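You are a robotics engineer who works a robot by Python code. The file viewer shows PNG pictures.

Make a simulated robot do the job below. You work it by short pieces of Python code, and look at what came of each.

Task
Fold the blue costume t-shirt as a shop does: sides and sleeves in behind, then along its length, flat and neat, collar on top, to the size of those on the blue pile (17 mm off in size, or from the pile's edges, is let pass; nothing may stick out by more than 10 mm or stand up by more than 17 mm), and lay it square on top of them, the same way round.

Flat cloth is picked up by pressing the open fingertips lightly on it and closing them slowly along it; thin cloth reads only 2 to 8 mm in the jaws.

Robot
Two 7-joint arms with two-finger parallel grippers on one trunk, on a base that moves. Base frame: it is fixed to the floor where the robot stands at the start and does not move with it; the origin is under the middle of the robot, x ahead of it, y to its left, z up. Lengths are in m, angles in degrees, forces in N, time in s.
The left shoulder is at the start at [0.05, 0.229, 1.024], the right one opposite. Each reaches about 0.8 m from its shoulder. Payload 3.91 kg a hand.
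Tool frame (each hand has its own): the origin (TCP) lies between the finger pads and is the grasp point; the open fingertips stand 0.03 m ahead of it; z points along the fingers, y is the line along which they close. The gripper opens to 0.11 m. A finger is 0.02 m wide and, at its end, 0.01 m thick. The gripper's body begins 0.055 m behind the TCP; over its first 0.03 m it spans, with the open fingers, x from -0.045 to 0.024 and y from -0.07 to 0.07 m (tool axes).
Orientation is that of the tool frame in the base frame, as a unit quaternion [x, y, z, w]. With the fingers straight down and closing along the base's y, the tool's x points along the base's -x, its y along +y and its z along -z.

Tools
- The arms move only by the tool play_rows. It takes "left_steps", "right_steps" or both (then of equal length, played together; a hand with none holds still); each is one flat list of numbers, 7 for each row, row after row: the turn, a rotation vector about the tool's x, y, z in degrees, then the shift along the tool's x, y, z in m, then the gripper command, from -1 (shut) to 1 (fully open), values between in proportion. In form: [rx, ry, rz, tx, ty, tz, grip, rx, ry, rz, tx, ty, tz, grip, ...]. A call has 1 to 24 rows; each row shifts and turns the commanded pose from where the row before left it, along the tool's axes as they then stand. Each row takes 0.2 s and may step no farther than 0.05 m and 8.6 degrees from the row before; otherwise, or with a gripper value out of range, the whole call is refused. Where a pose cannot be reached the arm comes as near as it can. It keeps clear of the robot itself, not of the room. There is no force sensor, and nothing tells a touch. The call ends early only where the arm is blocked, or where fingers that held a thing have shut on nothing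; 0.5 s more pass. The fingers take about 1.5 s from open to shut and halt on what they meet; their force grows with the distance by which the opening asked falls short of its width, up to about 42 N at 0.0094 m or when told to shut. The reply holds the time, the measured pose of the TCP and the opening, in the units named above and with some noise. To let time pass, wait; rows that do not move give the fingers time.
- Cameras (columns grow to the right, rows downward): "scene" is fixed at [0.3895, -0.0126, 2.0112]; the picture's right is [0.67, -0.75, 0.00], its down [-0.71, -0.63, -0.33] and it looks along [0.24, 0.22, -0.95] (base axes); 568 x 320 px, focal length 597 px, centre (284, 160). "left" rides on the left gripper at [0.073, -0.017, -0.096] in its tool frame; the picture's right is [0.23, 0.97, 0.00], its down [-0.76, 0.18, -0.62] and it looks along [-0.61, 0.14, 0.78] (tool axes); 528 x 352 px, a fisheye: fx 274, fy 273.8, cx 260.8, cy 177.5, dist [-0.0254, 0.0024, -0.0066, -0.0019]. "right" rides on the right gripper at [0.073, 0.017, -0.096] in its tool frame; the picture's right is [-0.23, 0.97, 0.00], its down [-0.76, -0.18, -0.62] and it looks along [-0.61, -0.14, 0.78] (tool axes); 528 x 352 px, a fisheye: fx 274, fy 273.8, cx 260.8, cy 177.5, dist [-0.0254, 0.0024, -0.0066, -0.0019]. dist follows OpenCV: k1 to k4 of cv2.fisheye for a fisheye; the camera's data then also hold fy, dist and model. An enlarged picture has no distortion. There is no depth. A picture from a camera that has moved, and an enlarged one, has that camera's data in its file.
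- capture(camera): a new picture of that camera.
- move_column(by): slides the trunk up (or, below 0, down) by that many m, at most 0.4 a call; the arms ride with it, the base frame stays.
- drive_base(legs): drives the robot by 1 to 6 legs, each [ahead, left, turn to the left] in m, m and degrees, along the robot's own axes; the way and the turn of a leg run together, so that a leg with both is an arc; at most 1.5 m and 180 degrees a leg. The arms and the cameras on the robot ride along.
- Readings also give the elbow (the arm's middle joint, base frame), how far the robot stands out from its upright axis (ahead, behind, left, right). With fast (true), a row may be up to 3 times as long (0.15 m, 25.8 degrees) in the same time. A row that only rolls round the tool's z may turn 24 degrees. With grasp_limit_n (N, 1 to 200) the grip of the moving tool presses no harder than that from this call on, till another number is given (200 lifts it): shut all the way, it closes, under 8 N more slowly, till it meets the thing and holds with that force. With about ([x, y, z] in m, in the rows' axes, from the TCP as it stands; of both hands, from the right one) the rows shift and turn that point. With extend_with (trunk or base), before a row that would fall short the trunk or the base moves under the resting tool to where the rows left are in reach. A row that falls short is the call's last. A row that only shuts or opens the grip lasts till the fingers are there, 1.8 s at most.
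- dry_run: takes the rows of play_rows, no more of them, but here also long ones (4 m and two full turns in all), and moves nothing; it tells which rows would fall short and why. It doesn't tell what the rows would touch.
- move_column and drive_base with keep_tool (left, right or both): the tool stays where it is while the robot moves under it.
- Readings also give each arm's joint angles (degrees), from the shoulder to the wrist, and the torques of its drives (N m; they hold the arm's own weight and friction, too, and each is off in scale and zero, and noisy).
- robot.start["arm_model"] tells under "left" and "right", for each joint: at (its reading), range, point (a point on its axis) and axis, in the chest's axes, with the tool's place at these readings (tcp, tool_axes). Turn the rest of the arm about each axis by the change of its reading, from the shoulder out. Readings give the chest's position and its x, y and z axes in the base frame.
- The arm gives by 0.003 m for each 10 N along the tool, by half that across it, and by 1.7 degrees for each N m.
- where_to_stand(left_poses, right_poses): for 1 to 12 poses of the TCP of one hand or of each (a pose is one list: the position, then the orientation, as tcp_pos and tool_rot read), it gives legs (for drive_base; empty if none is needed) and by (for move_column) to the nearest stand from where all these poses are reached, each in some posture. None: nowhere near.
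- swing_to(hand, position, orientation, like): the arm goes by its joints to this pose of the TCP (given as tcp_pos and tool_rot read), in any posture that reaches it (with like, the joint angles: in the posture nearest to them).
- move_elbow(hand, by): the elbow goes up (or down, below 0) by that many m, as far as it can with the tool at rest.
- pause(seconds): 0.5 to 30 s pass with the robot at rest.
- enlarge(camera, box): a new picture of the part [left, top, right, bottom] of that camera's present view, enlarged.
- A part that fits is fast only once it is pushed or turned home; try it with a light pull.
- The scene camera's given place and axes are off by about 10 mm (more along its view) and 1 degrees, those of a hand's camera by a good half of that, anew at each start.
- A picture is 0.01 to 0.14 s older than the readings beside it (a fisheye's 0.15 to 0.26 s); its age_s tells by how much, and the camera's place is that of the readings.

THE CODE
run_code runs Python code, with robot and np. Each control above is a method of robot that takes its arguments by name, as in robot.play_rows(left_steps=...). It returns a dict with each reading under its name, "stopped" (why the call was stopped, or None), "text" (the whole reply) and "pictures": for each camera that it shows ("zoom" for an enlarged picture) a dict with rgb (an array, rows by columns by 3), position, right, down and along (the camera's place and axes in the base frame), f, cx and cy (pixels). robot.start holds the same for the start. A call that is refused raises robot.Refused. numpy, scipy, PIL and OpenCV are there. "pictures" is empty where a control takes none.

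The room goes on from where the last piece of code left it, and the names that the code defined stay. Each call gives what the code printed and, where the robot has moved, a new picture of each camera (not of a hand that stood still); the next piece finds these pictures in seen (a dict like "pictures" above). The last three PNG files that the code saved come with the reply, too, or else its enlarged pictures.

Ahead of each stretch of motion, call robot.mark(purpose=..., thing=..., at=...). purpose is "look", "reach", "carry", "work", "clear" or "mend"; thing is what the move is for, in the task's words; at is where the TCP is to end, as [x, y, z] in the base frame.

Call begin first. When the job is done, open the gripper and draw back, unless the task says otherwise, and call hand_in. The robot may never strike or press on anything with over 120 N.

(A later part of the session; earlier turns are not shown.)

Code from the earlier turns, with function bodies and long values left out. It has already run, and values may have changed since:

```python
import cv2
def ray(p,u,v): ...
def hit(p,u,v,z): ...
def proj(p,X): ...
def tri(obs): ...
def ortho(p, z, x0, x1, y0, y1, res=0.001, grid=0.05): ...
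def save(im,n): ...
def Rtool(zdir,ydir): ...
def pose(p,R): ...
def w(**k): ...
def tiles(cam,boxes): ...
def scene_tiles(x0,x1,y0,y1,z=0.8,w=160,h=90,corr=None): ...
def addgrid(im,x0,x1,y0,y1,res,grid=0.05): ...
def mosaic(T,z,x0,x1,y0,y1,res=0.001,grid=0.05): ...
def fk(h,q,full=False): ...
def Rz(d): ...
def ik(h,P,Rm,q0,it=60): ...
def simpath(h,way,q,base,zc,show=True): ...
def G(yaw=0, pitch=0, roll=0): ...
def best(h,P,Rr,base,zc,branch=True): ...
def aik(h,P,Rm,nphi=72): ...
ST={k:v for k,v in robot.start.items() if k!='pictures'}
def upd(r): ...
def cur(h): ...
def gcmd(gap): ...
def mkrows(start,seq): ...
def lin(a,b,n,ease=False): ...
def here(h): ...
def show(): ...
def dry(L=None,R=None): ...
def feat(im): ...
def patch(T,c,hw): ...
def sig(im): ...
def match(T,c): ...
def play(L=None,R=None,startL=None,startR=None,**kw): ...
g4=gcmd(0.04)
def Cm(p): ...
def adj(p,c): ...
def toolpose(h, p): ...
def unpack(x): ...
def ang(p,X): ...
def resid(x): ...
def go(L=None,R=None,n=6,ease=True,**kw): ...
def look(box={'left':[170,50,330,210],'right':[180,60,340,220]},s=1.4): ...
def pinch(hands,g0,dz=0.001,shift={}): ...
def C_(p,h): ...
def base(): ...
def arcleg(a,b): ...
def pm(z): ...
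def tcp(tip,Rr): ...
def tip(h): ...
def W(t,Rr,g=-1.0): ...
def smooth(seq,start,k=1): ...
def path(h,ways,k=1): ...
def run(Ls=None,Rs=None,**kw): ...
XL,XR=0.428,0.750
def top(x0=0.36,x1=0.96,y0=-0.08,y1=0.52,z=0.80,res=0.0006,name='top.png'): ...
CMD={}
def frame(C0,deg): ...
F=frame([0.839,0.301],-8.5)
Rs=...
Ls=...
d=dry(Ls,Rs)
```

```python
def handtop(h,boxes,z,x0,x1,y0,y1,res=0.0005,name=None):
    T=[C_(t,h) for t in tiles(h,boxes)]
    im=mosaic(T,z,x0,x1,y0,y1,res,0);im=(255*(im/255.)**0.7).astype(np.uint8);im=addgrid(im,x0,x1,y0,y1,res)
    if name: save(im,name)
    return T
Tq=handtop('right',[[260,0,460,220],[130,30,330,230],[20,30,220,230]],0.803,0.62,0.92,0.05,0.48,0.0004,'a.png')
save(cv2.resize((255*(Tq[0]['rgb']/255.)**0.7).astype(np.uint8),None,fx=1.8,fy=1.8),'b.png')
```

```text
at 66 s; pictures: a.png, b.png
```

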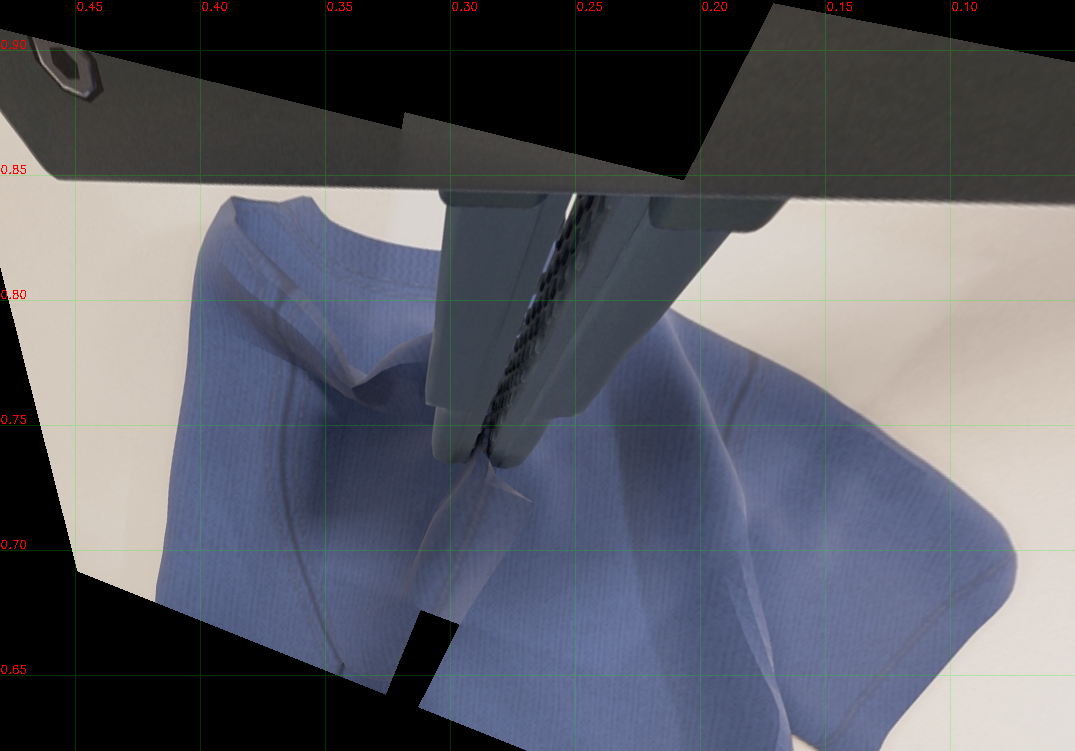

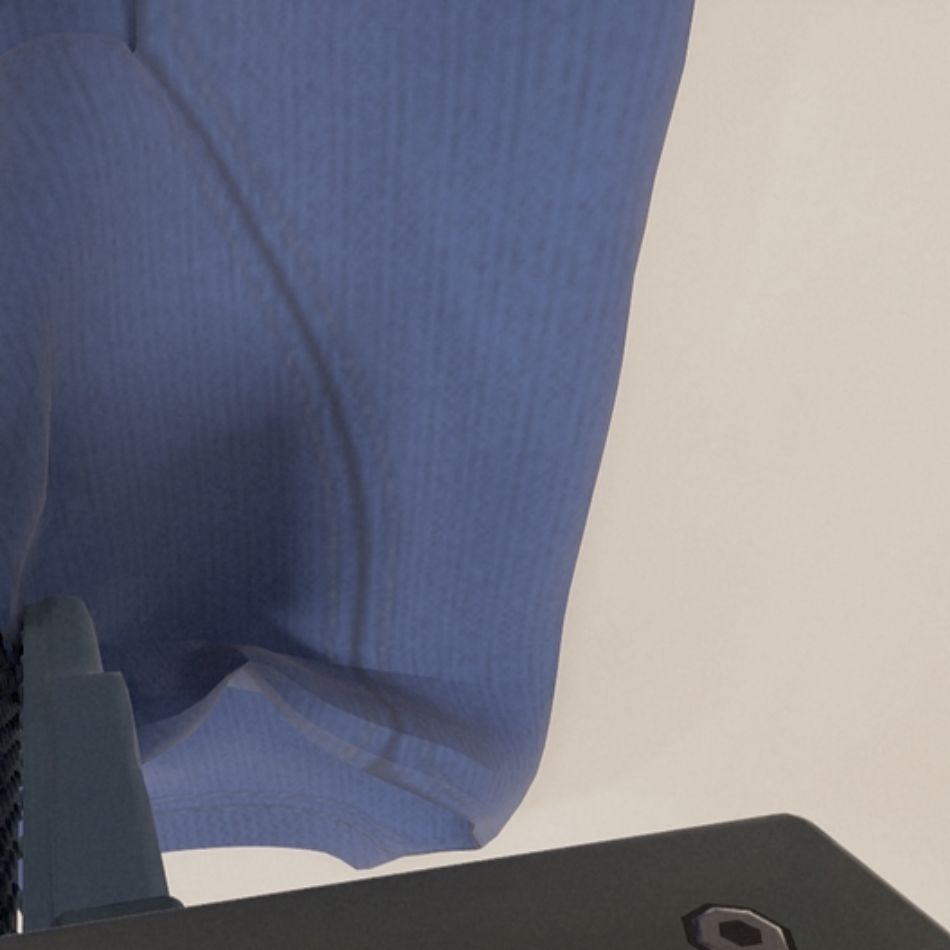

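```python
F=frame([0.834,0.307],-7.7)
robot.mark(purpose='work',thing='blue t-shirt (fold first side and sleeve in)',at=[float(v) for v in F(0.113,-0.022,0.846)])
Rs=path('right',[(W(F(0.113,-0.026,0.828),G(82,-6)),3),(W(F(0.113,-0.021,0.816),G(82,-6)),3)],1)
Ls=path('left',[(W(F(0.430,0.056,0.818),G(82,36)),6)],0)
r=run(Ls,Rs)
robot.mark(purpose='clear',thing='blue t-shirt',at=[float(v) for v in F(0.113,-0.05,0.92)])
g35=gcmd(0.035)
Rs=path('right',[(W(F(0.113,-0.034,0.819),G(82,-6),g35),4),(W(F(0.113,-0.045,0.835),G(82,-4),g4),2),(W(F(0.113,-0.07,0.89),G(82,0),g4),4)],0)
Ls=path('left',[(W(F(0.430,0.048,0.82),G(82,36),gcmd(0.028)),4),(W(F(0.434,0.02,0.835),G(82,34),g35),2),(W(F(0.44,-0.03,0.89),G(82,25),g4),4)],0)
r=run(Ls,Rs)
T=top();look({'left':[130,0,420,260],'right':[170,0,460,260]})
```

```text
left at [0.4137 0.4024 0.8428] err mm [ 0.8 -0.2  0.5] deg [ 0.1 -0.1  0. ] gap 0.0046 tq [17.58, 0.4, 6.27, -0.1, -0.16, -0.25, -0.1]
right at [0.7196 0.3042 0.846 ] err mm [-0.  -0.2  0.2] deg [ 0.3  0.1 -0. ] gap 0.0038 tq [11.02, 0.28, 1.67, -1.21, 0.23, -0.04, -0.2]
left at [0.3925 0.3234 0.9182] err mm [ 0.3 -0.3  1. ] deg [ 0.3 -0.1 -0.1] gap 0.0407 tq [14.35, -0.1, 6.86, -0.17, -0.15, 0.06, -0.04]
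right at [0.7127 0.2523 0.9207] err mm [ 0.1 -0.5  0.7] deg [ 0.1 -0.  -0.1] gap 0.0403 tq [9.18, -0.66, 3.39, -1.48, 0.27, 0.08, -0.2]
at 71 s; pictures: scene, right, left, top.png, look.png
```

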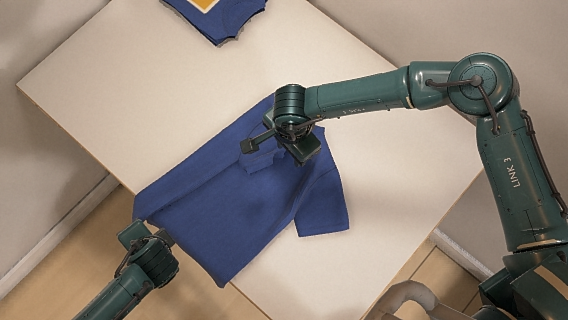

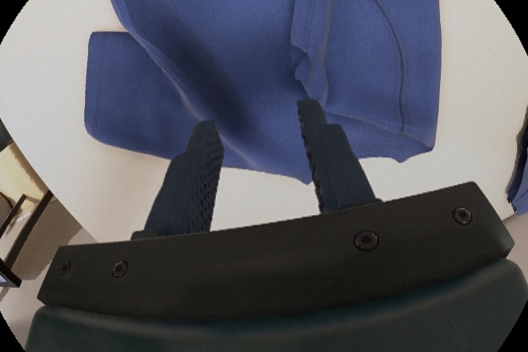

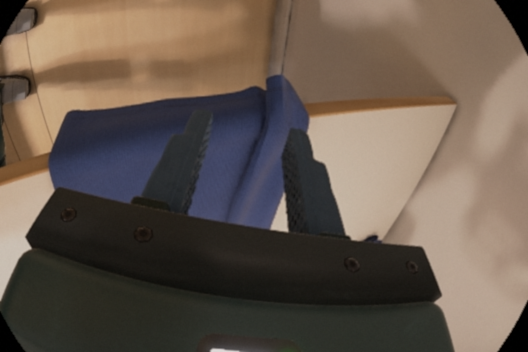

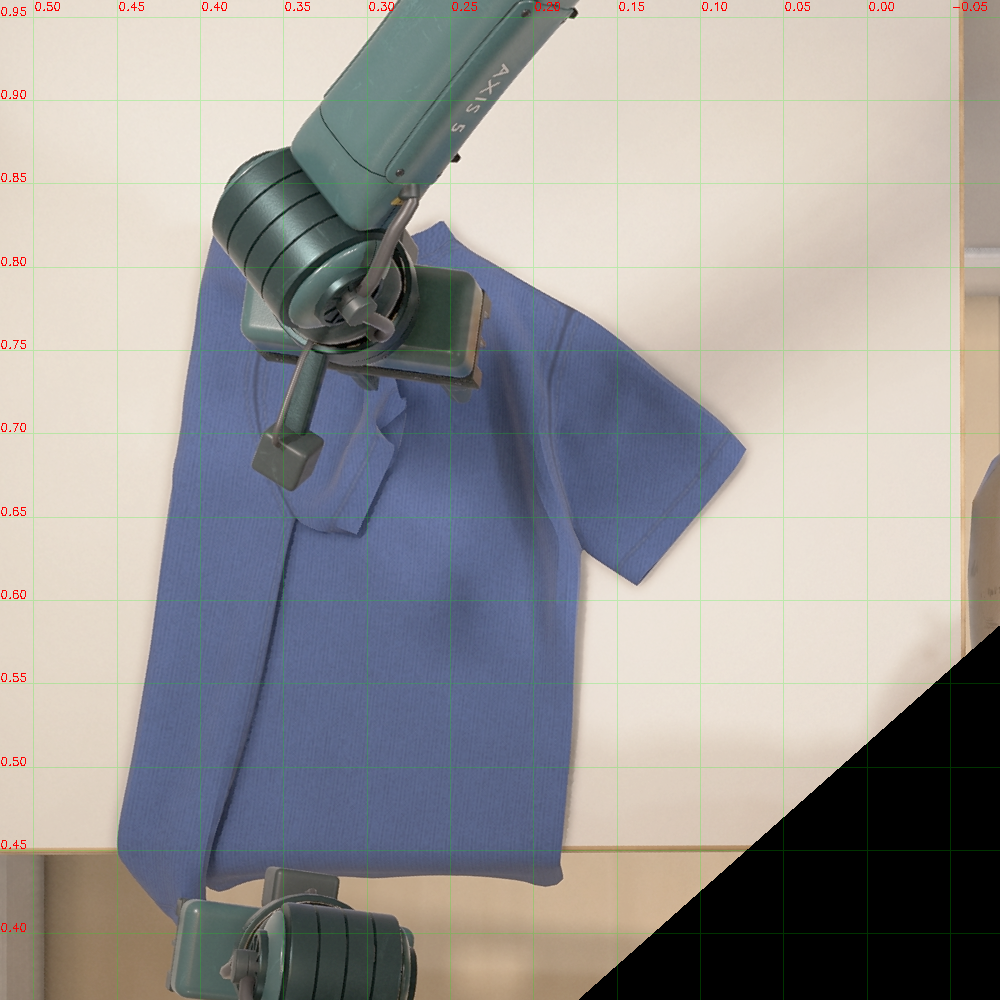

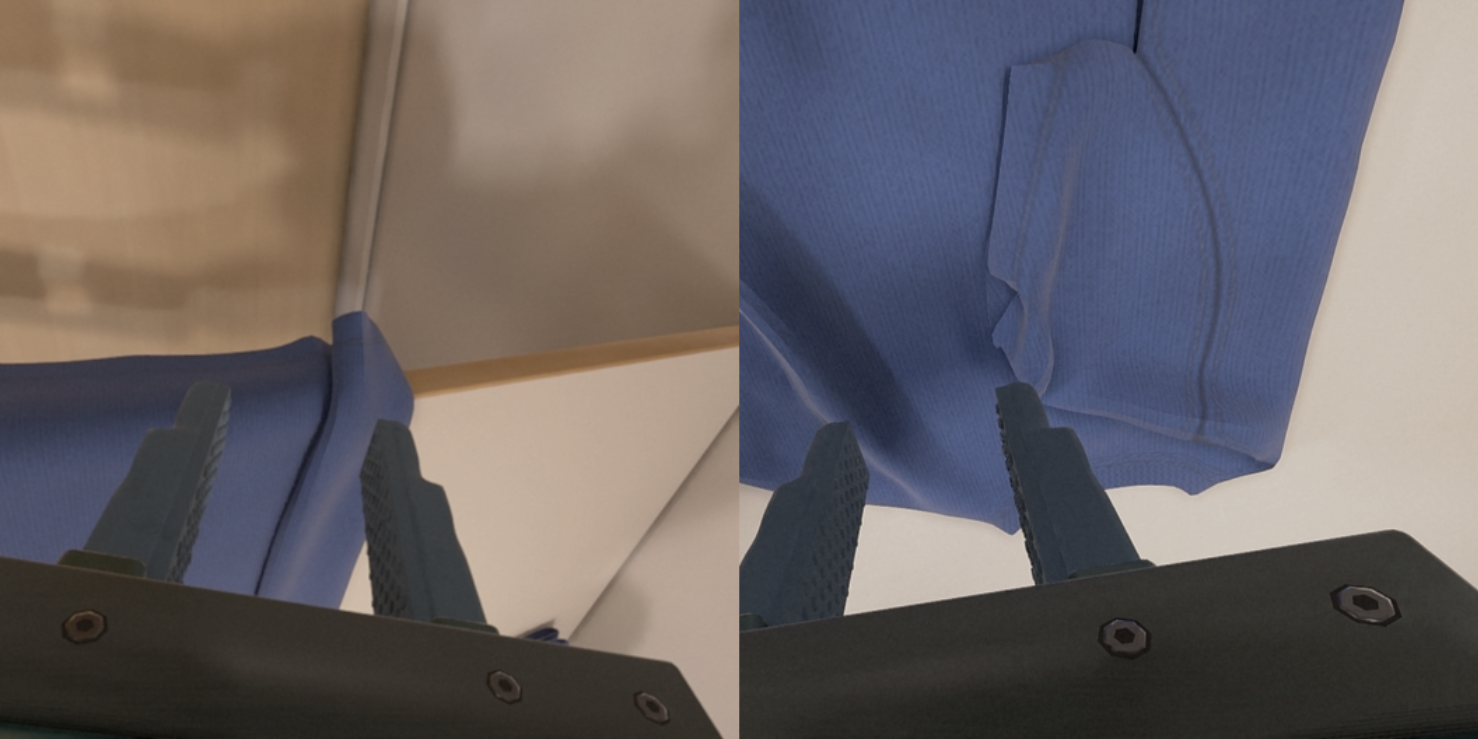

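```python
def gam(im,g=0.6): return (255*(im/255.)**g).astype(np.uint8)
zs=C_(robot.enlarge(camera='scene',box=[220,125,315,180])['pictures']['zoom'],'scene')
zr=C_(robot.enlarge(camera='right',box=[270,0,390,125])['pictures']['zoom'],'right')
zs2=C_(robot.enlarge(camera='scene',box=[115,185,215,245])['pictures']['zoom'],'scene')
zl=C_(robot.enlarge(camera='left',box=[210,60,330,180])['pictures']['zoom'],'left')
def con(im):
    g=cv2.cvtColor(im,cv2.COLOR_RGB2GRAY).astype(float);lo,hi=np.percentile(g,1),np.percentile(g[g<130],99)
    return np.clip((im.astype(float)-lo*0.6)/(hi-lo*0.6)*170,0,255).astype(np.uint8)
save(np.hstack([con(mosaic([zs],0.81,0.62,0.8,0.23,0.42,0.0003,0.02)),con(mosaic([zr],0.81,0.62,0.8,0.23,0.42,0.0003,0.02))]),'a.png')
save(np.hstack([cv2.resize(con(zs2['rgb']),(937,528)),con(zl['rgb'])]),'b.png')
```

```text
at 71 s; pictures: a.png, b.png
```

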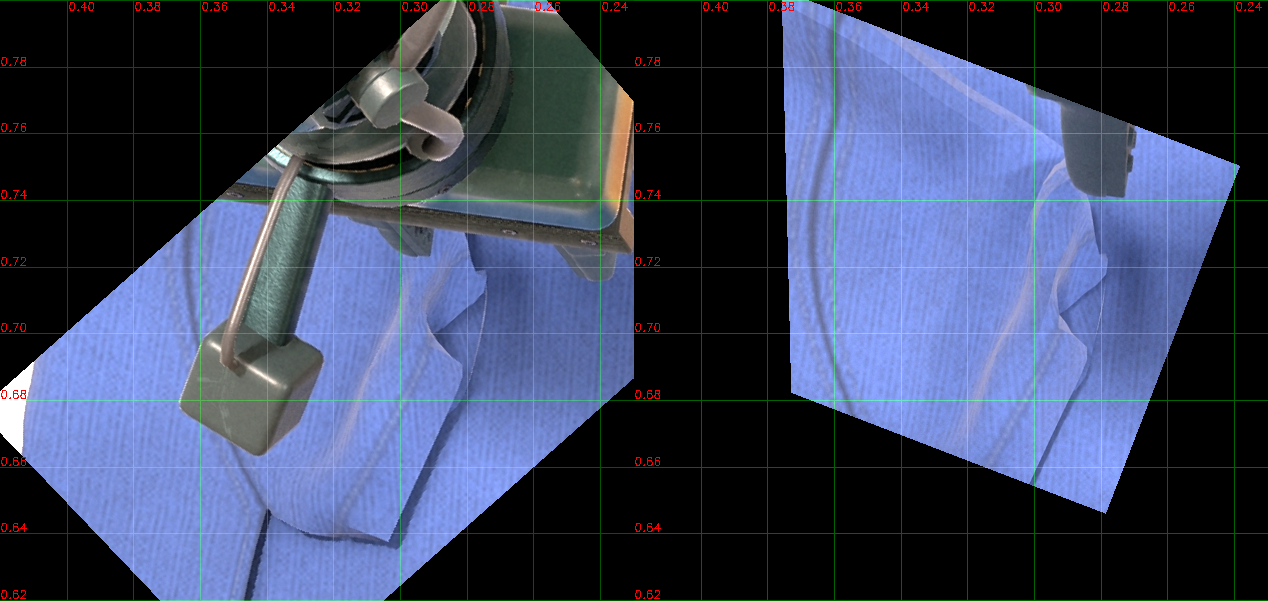

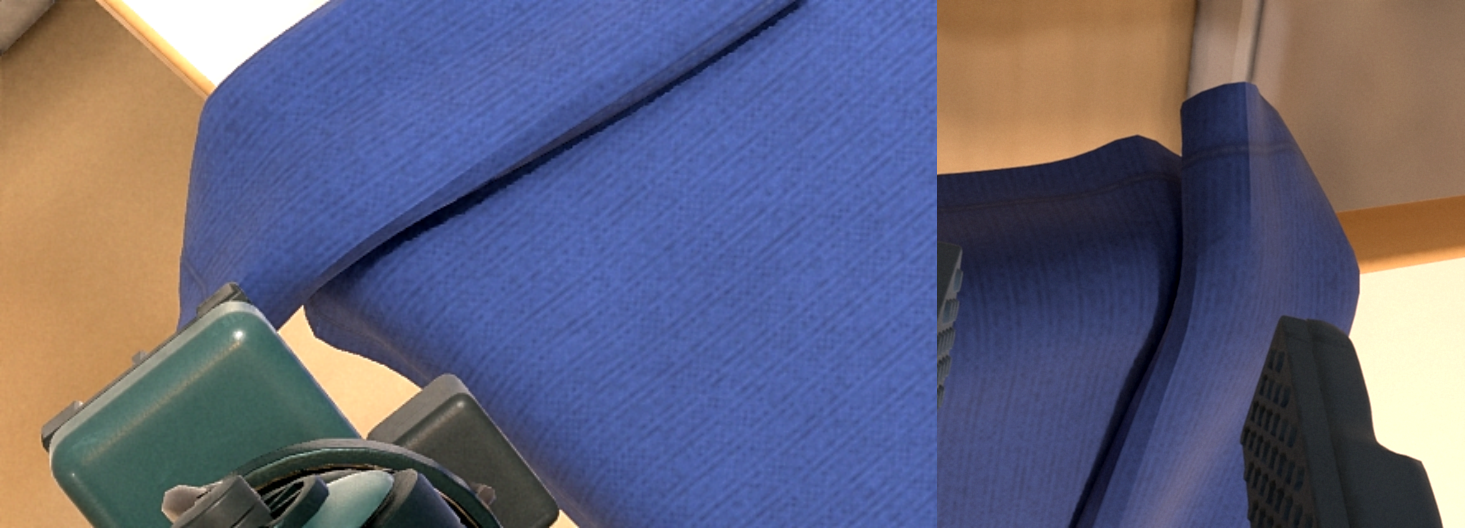

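```python
robot.mark(purpose='mend',thing='blue t-shirt cuff (smooth the hump)',at=[0.712,0.298,0.835])
c=np.array([0.713,0.309]);Rc=G(74,0)
Rs=path('right',[((np.r_[c,0.875],Rc,g4),4),((np.r_[c,0.834],Rc,g4),4)],1)
r=run(None,Rs);look({'right':[170,20,400,250]})
```

```text
right at [0.7128 0.3096 0.8365] err mm [-0.2  0.6  2.5] deg [-0.  -0.1  0. ] gap 0.0403 tq [8.48, -0.38, 1.61, -1.79, 0.21, -0.13, -0.2]
at 73 s; pictures: scene, right, look.png
```

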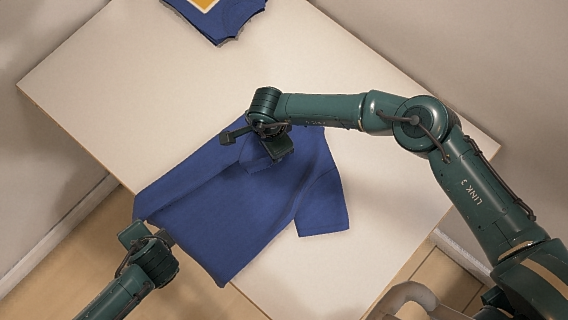

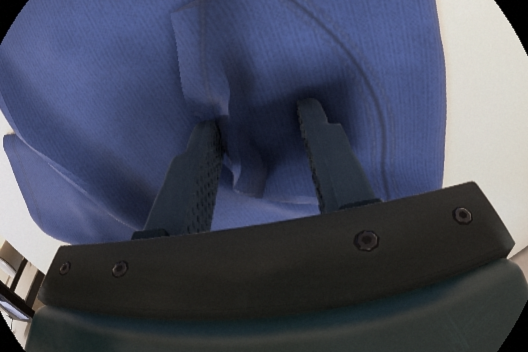

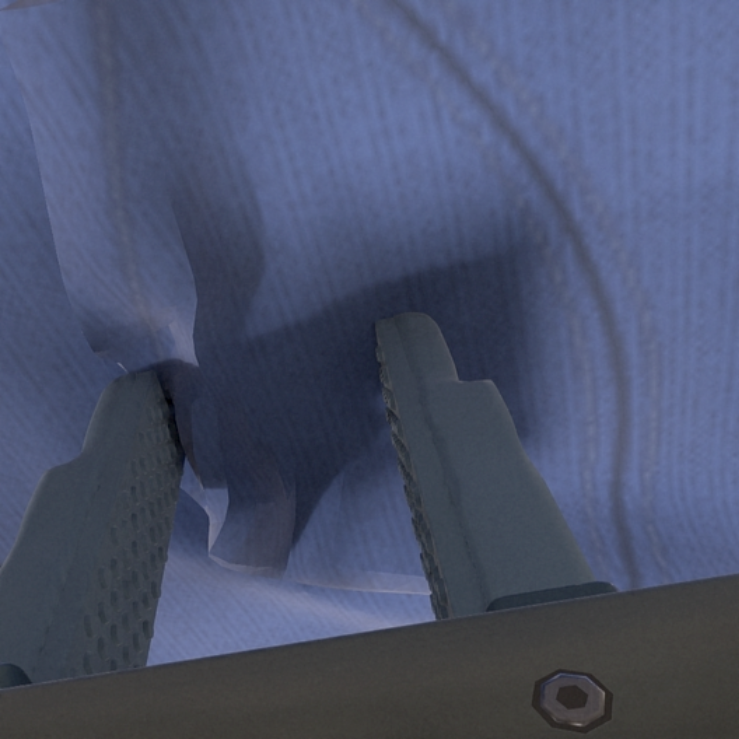

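```python
e=-np.array([np.cos(np.radians(74)),np.sin(np.radians(74))])
Rs=path('right',[((np.r_[c,0.832],G(74,-2.5),g4),1),((np.r_[c+0.015*e,0.832],G(74,-1),gcmd(0.07)),5),((np.r_[c+0.015*e,0.885],G(74,0),gcmd(0.07)),3)],0)
r=run(None,Rs);look({'right':[130,0,430,260]})
```

```text
right at [0.7089 0.2946 0.8861] err mm [0.  0.  1.1] deg [-0.1  0.1 -0.1] gap 0.0707 tq [10.34, 0.51, 2.61, -1.68, 0.12, -0.1, -0.23]
at 75 s; pictures: scene, right, look.png
```

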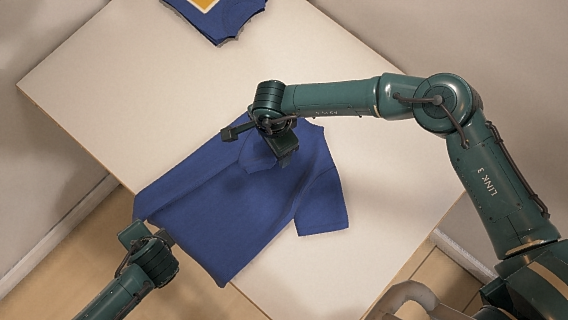

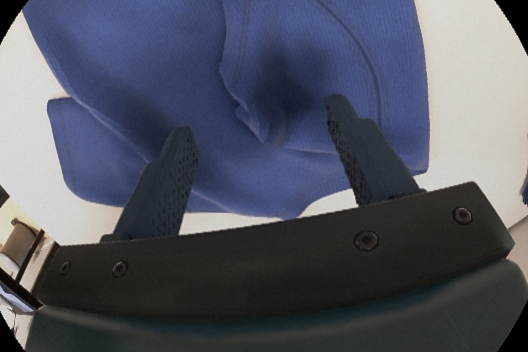

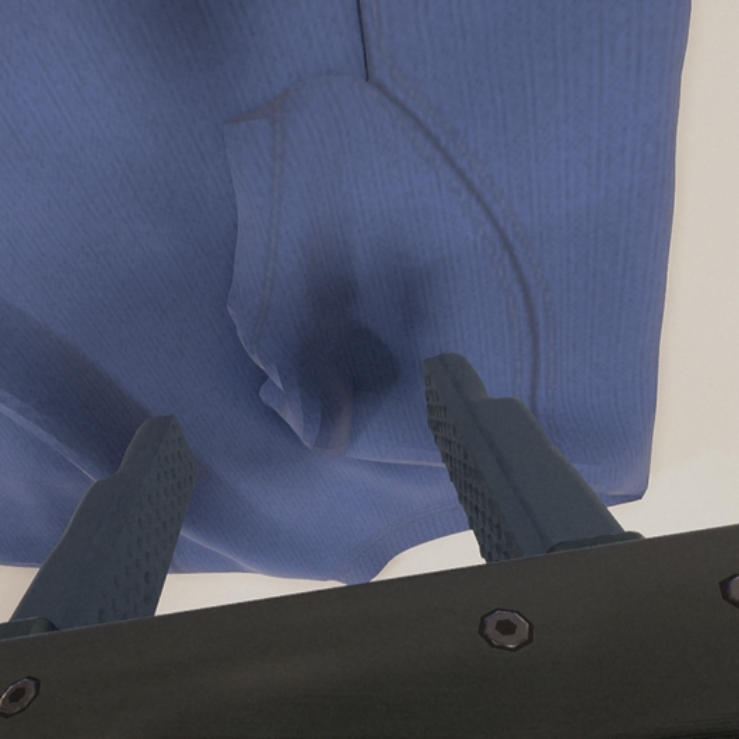

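```python
Tq=handtop('right',[[260,0,460,220],[130,30,330,230],[20,30,220,230]],0.802,0.62,0.88,0.05,0.48,0.0004,'a.png')
T=top()
```

```text
at 75 s; pictures: a.png, top.png
```

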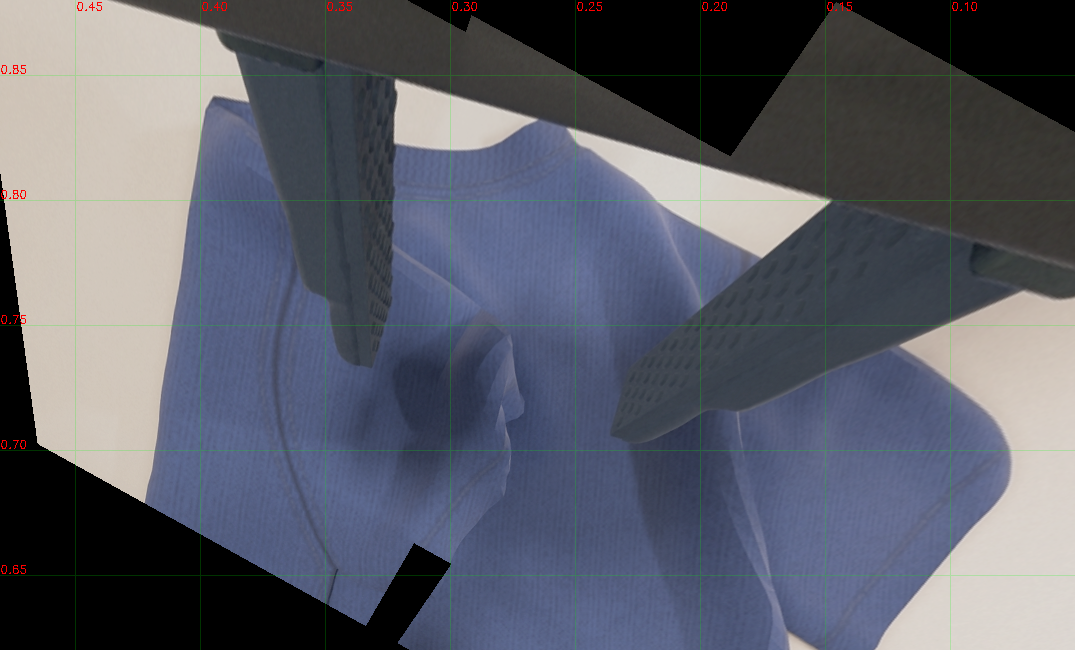

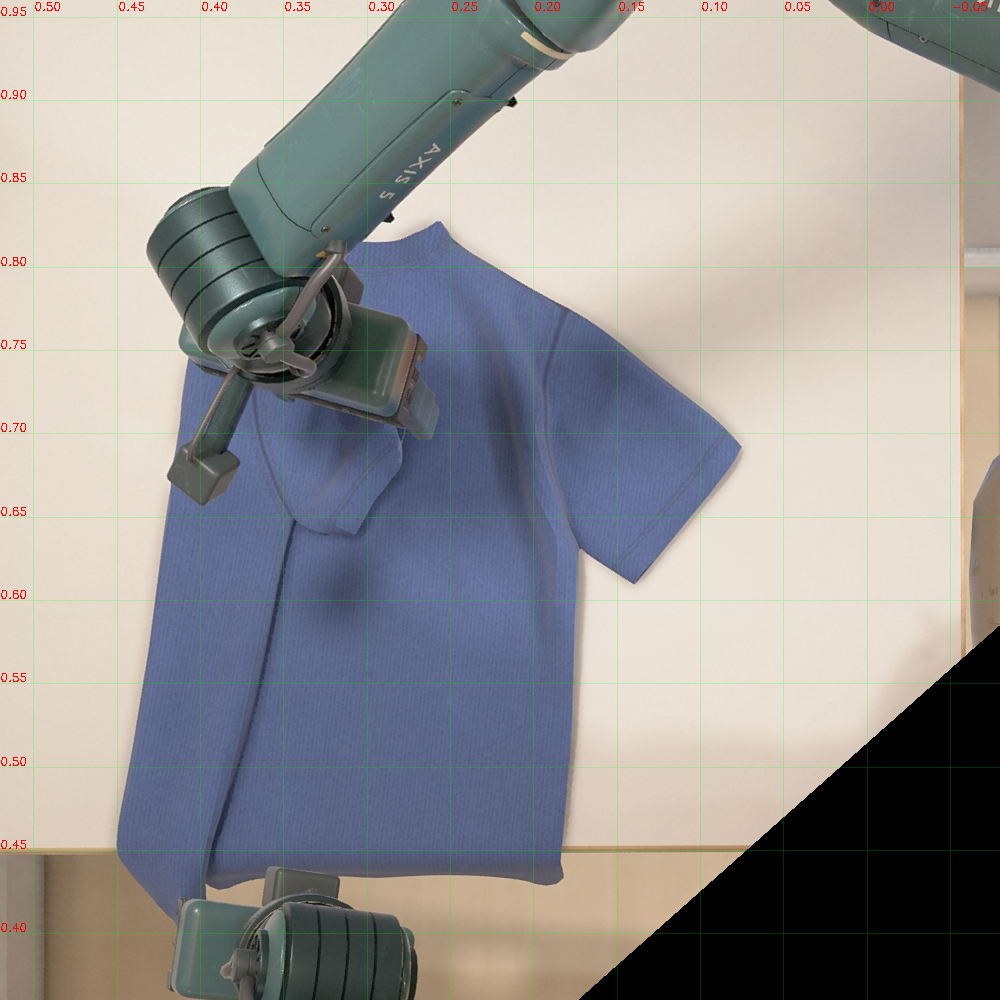

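```python
g3=gcmd(0.03)
Rs=path('right',[((np.array([0.785,0.262,0.872]),G(82,0),g3),5),((np.array([0.785,0.262,0.831]),G(82,0),g3),4)],1)
Rs2=lin(Rs[-1],(np.array([0.862,0.248,0.831]),G(90,0),g3),8,True)
dry(None,Rs+Rs2);simpath('right',[(a[0],a[1]) for a in (Rs[-1],Rs2[-1])],ST['right_joint angles'],base(),1.223)
robot.mark(purpose='mend',thing='blue t-shirt (draw it square onto the table)',at=[0.862,0.248,0.833])
r=run(None,Rs);print(ST['right_elbow'])
if cur('right')[0][2]-0.831>0.0015: r=run(None,Rs2);print(ST['right_elbow'])
T=top()
```

```text
every row is in reach
r [0.785 0.262 0.831] err 0.000/0.000 [  81   26 -116   66  -85   60  -58] elb [0.87 0.02 1.17] wr [0.79 0.26 1.02]
r [0.862 0.248 0.831] err 0.000/0.000 [  79   34 -111   62  -86   61  -77] elb [ 0.9  -0.01  1.16] wr [0.86 0.25 1.02]
right at [0.7852 0.2619 0.8344] err mm [ 0.2 -0.1  3.4] deg [ 0.2 -0.  -0.1] gap 0.0304 tq [7.99, -0.33, 1.53, -1.03, 0.11, -0.26, -0.2]
[0.8659, 0.025, 1.1901]
right at [0.861  0.2488 0.8344] err mm [-1.   0.8  3.4] deg [ 0.2 -0.1 -0.1] gap 0.0304 tq [8.87, 1.66, 1.34, -0.89, -0.14, 0.06, -0.28]
[0.895, -0.0011, 1.1892]
at 79 s; pictures: scene, right, top.png
```

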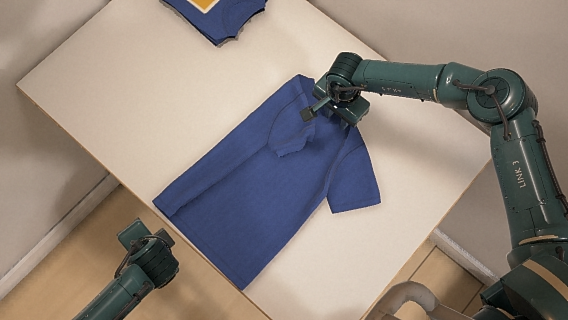

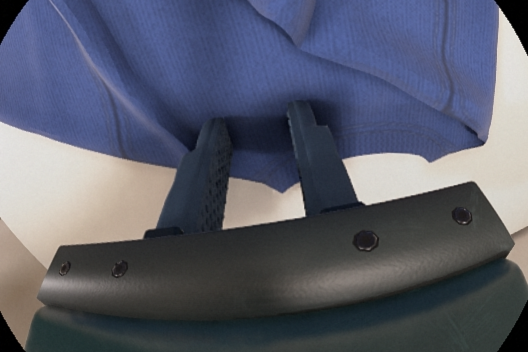

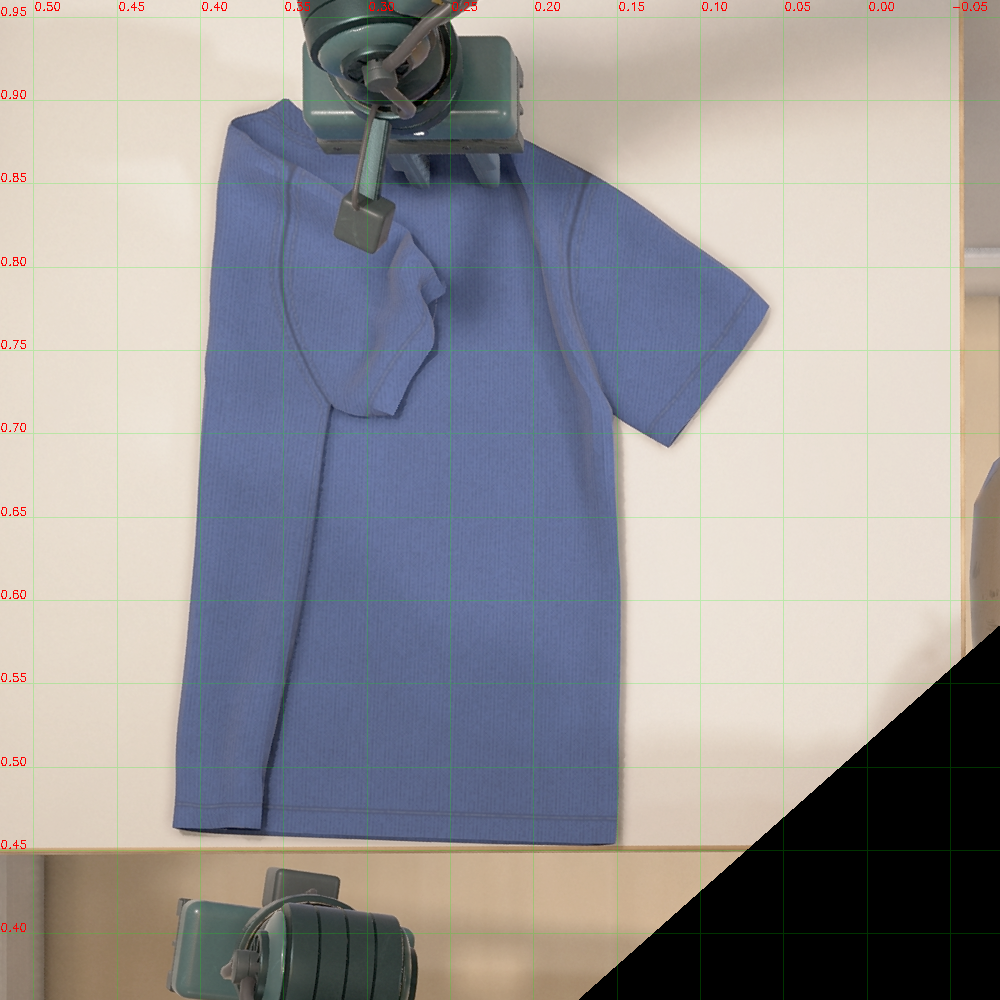

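```python
pR=np.array([0.757,0.100]);pL=np.array([0.469,0.173])
Rs=path('right',[((np.array([0.855,0.24,0.875]),G(88,0),g35),3),((np.r_[pR+[0.005,0.01],0.875],G(66,0),g35),8),((np.r_[pR,0.831],G(65,0),g35),5)],1)
Ls=path('left',[((np.r_[pL+[-0.004,0.008],0.872],G(88,0),g35),11),((np.r_[pL,0.8275],G(88,0),g35),5)],1)
d=dry(Ls,Rs);simpath('right',[(a[0],a[1]) for a in Rs[3::4]],ST['right_joint angles'],base(),1.223)
robot.mark(purpose='reach',thing='blue t-shirt second sleeve and hem corner',at=[0.757,0.10,0.834])
if 'every row' in d['text']: r=run(Ls,Rs)
show();T=top();look()
```

```text
every row is in reach
r [0.843 0.224 0.875] err 0.000/0.000 [  90   38 -120   78  -83   60  -64] elb [ 0.92 -0.03  1.21] wr [0.84 0.22 1.07]
r [0.797 0.159 0.875] err 0.000/0.000 [  87   46 -116   99  -97   63  -36] elb [ 0.95 -0.06  1.2 ] wr [0.8  0.16 1.07]
r [0.761 0.108 0.866] err 0.000/0.000 [  82   50 -113  111 -106   65  -16] elb [ 0.95 -0.08  1.19] wr [0.76 0.11 1.06]
r [0.757 0.1   0.831] err 0.000/0.000 [  75   49 -111  109 -111   63  -14] elb [ 0.95 -0.08  1.16] wr [0.76 0.1  1.02]
left at [0.4698 0.1736 0.8311] err mm [0.8 0.6 3.6] deg [ 0.2 -0.1  0.1] gap 0.0346 tq [11.87, 0.34, 4.16, 0.84, 0.23, 0.22, -0.06]
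right at [0.7568 0.0995 0.8335] err mm [-0.2 -0.5  2.5] deg [0.  0.1 0. ] gap 0.0346 tq [5.78, 0.24, 1.93, 1.24, 0.44, -0.17, -0.24]
left [0.4698, 0.1736, 0.8311] [0.017, 1.0, 0.002, 0.001] gap 0.0346 q [81.0, 24.4, -118.3, 104.1, 72.3, -61.6, 10.4] tq [11.87, 0.34, 4.16, 0.84, 0.23, 0.22, -0.06] elb [0.21, 0.2101, 1.1691]
right [0.7568, 0.0995, 0.8335] [0.216, 0.976, 0.0, -0.001] gap 0.0346 q [86.0, 45.5, -124.7, 109.1, -107.2, 55.8, -11.5] tq [5.78, 0.24, 1.93, 1.24, 0.44, -0.17, -0.24] elb [0.9441, -0.061, 1.196]
base [0.4418, -0.205, 73.8] chest [0.4449, -0.2064, 1.2232] out [0.44, 0.3, 0.41, 0.51] t 83.1
at 83 s; pictures: scene, right, left, top.png, look.png
```

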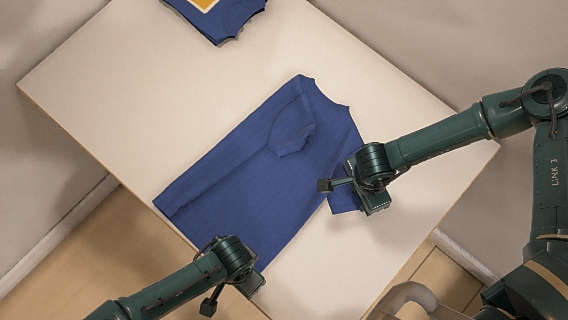

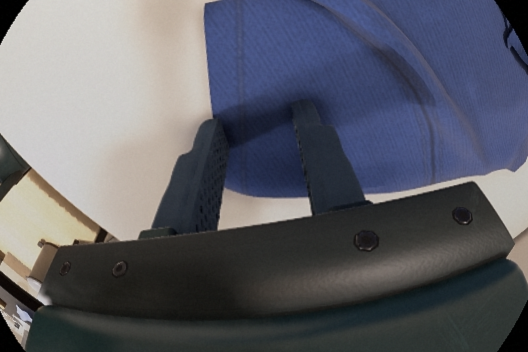

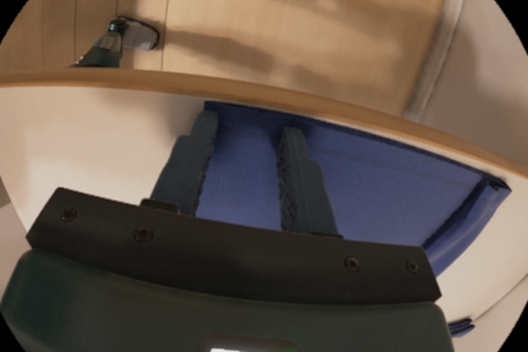

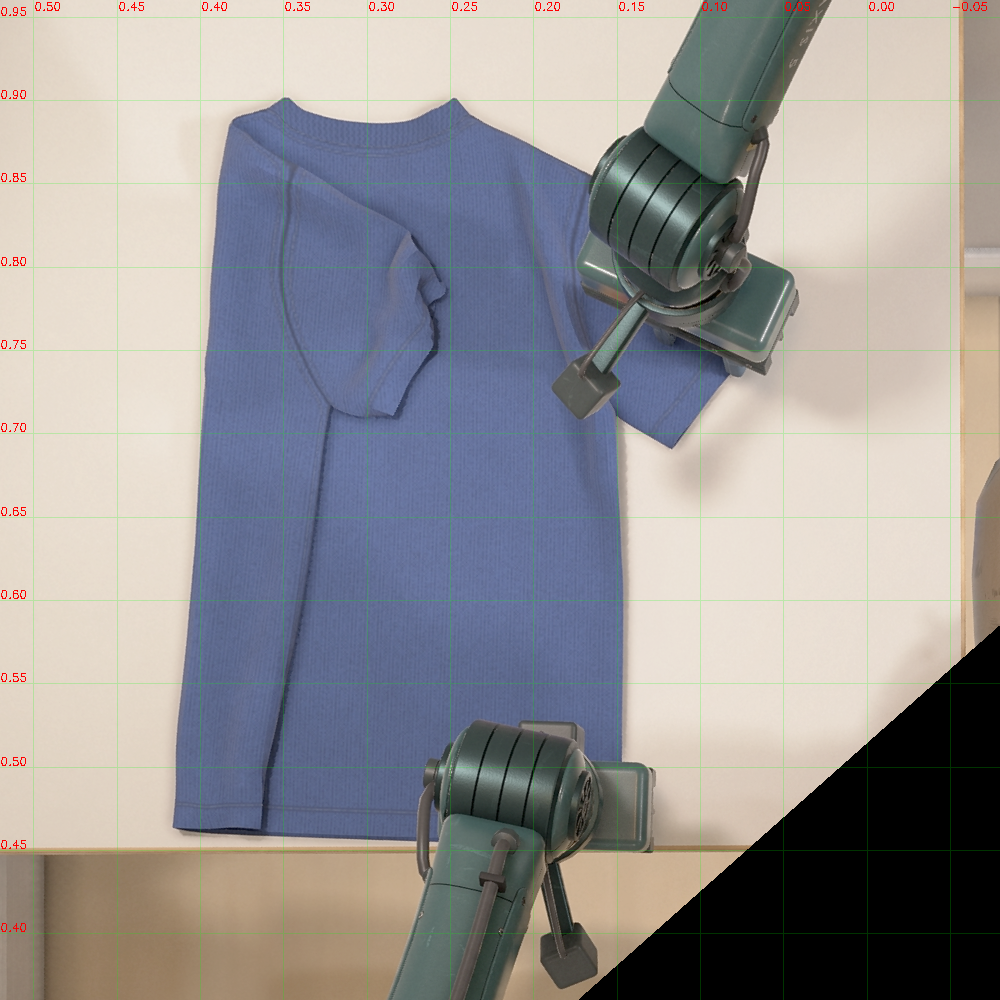

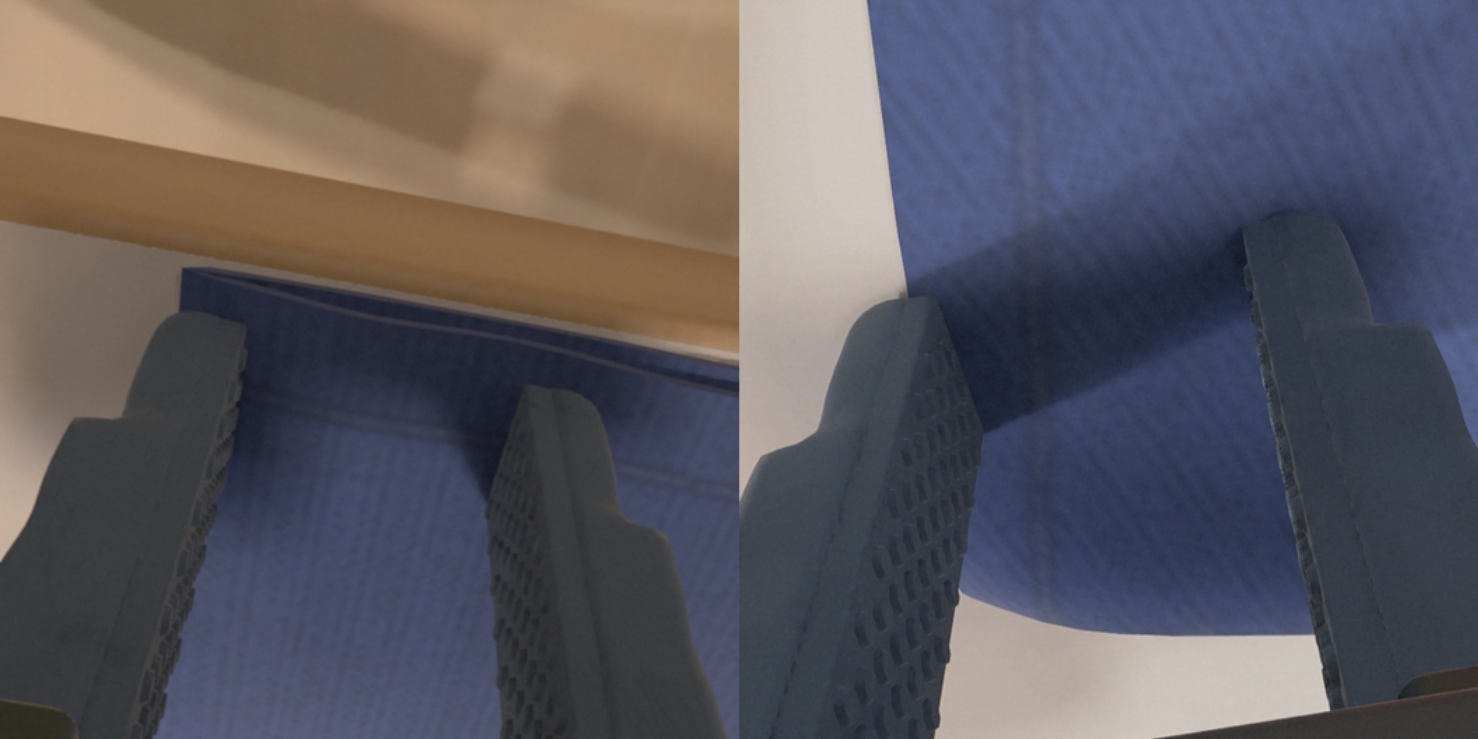

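```python
def pinch2(sh,g0,n=6):
    a={}
    for h,s in sh.items():
        p,r=CMD[h];k='L' if h=='left' else 'R';s=np.array(s,float)
        a[k]=lin((p,r,gcmd(g0)),(p+s*0.75,r,gcmd(0.013)),n)+[(p+s,r,-1.0),(p+s,r,-1.0)];a['start'+k]=CMD[h]
    return play(**a)
robot.mark(purpose='reach',thing='blue t-shirt second sleeve and hem corner',at=[0.76,0.107,0.834])
pinch2({'left':[0,0.012,0.0005],'right':[0.003,0.0065,0]},0.035);print(ST['clock']);T=top();look()
```

```text
left at [0.4701 0.1836 0.8313] err mm [ 1.1 -1.4  3.3] deg [ 0.1 -0.2 -0.3] gap 0.0034 tq [13.52, 1.2, 4.66, 0.09, -0.04, -0.11, -0.06]
right at [0.7593 0.1058 0.8335] err mm [-0.7 -0.7  2.5] deg [0.  0.2 0. ] gap 0.0049 tq [6.24, 0.07, 2.07, -0.12, -0.22, -0.17, -0.22]
84.9
at 85 s; pictures: scene, right, left, top.png, look.png
```

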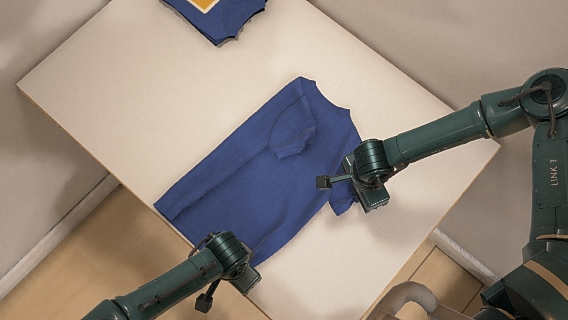

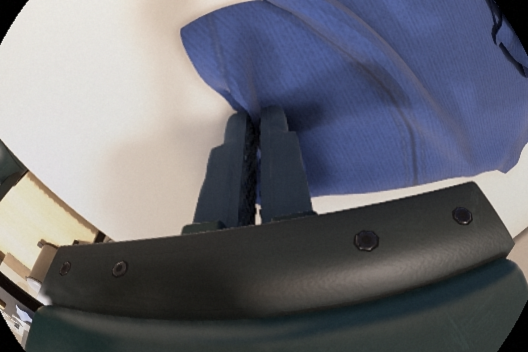

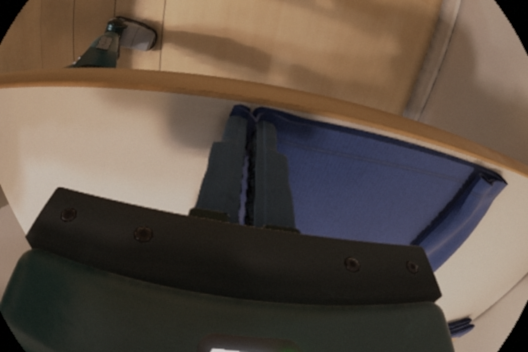

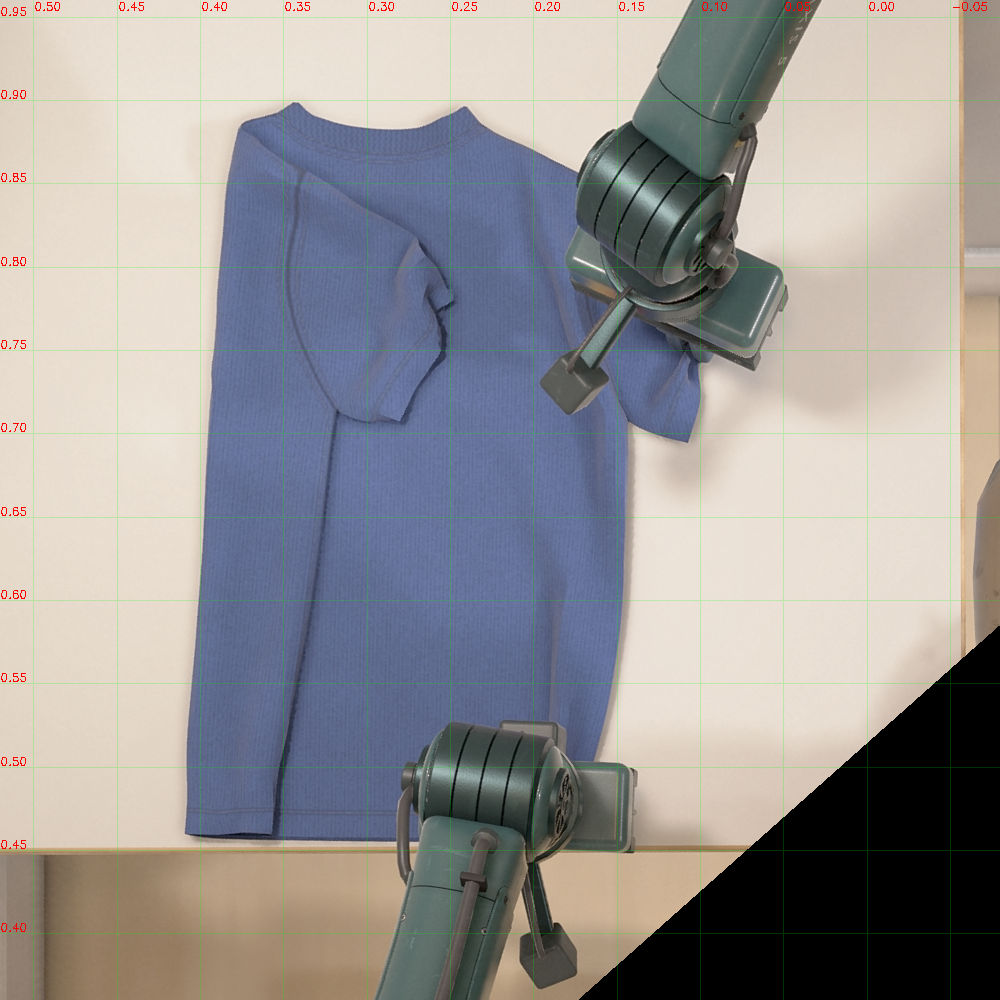

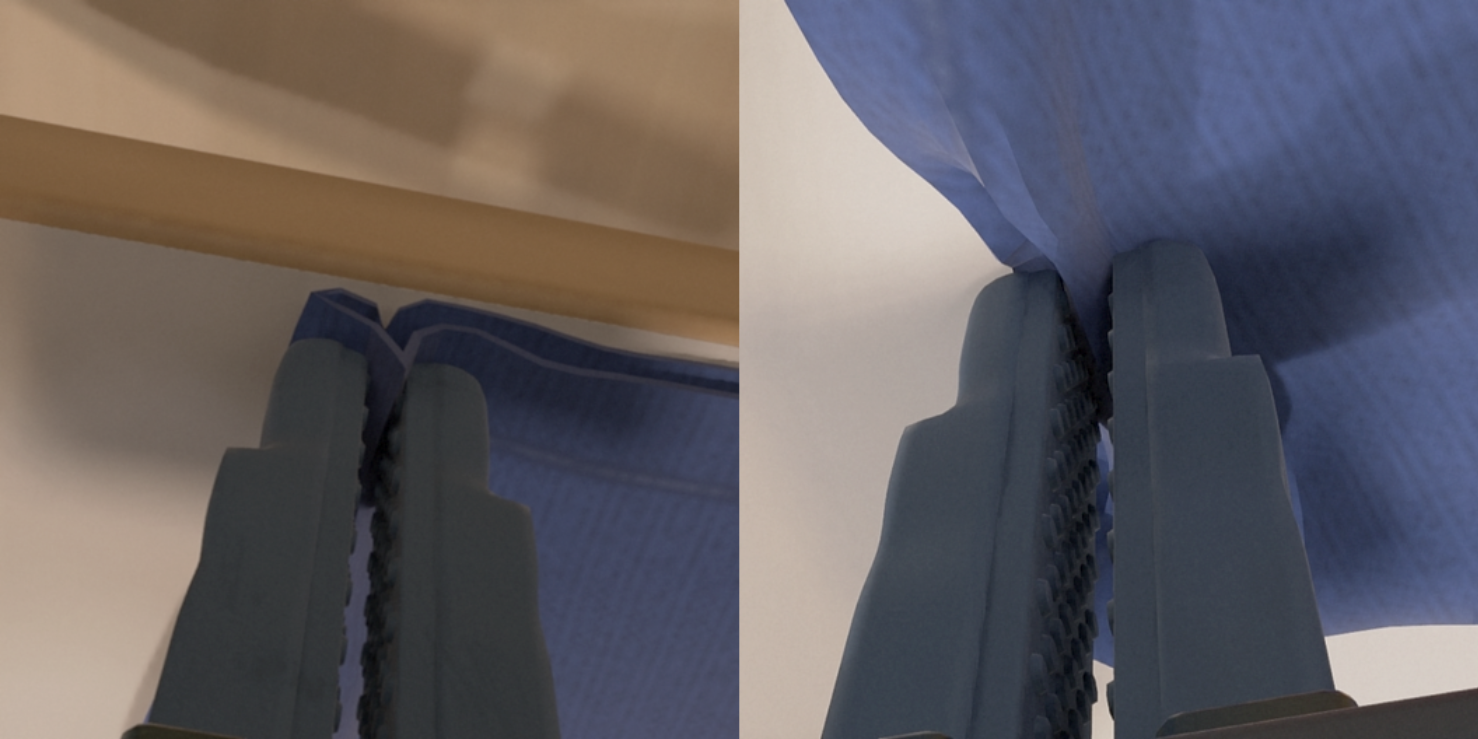

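```python
n=14;Ls=[];Rs=[];tR=tip('right');tL=tip('left')
eR=np.array([0.776,0.308,0.826]);eL=np.array([0.476,0.279,0.815])
for i in range(1,n+1):
    u=i/n;a=np.pi*u;w=0.5-0.5*np.cos(a)
    pr=tR+(eR-tR)*w+[0,0,0.083*np.sin(a)];pl=tL+(eL-tL)*w+[0,0,0.034*np.sin(a)]
    Rs.append(W(pr,G(65+40*w,-5*w,-14*np.sin(a))));Ls.append(W(pl,G(88-3*w,-25*w*w)))
d=dry(Ls,Rs)
robot.mark(purpose='work',thing='blue t-shirt (fold second side and sleeve in)',at=[float(v) for v in Rs[-1][0]])
if 'every row' in d['text']: r=run(Ls,Rs)
show();T=top();look({'left':[100,0,370,250],'right':[100,0,370,250]})
```

```text
every row is in reach
left at [0.4779 0.2912 0.8431] err mm [ 0.8 -0.4  0.9] deg [ 0.3 -0.1 -0.1] gap 0.0023 tq [19.15, 0.86, 4.87, 0.05, 0.23, -0.34, 0.03]
right at [0.7746 0.3099 0.8569] err mm [-0.7 -0.6  1. ] deg [ 0.1 -0.   0.1] gap 0.0046 tq [10.75, 0.29, 1.62, -0.68, 0.02, -0.02, -0.18]
left [0.4779, 0.2912, 0.8431] [0.044, 0.976, -0.214, -0.009] gap 0.0023 q [74.7, 13.9, -105.4, 52.2, 108.8, -82.3, -43.9] tq [19.15, 0.86, 4.87, 0.05, 0.23, -0.34, 0.03] elb [0.267, 0.2029, 1.138]
right [0.7746, 0.3099, 0.8569] [-0.131, 0.99, -0.042, 0.006] gap 0.0046 q [79.5, 13.6, -110.6, 43.1, -80.1, 71.7, -91.8] tq [10.75, 0.29, 1.62, -0.68, 0.02, -0.02, -0.18] elb [0.8149, 0.0511, 1.1608]
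base [0.4418, -0.205, 73.8] chest [0.4454, -0.206, 1.2236] out [0.65, 0.3, 0.36, 0.35] t 88.3
at 88 s; pictures: scene, right, left, top.png, look.png
```

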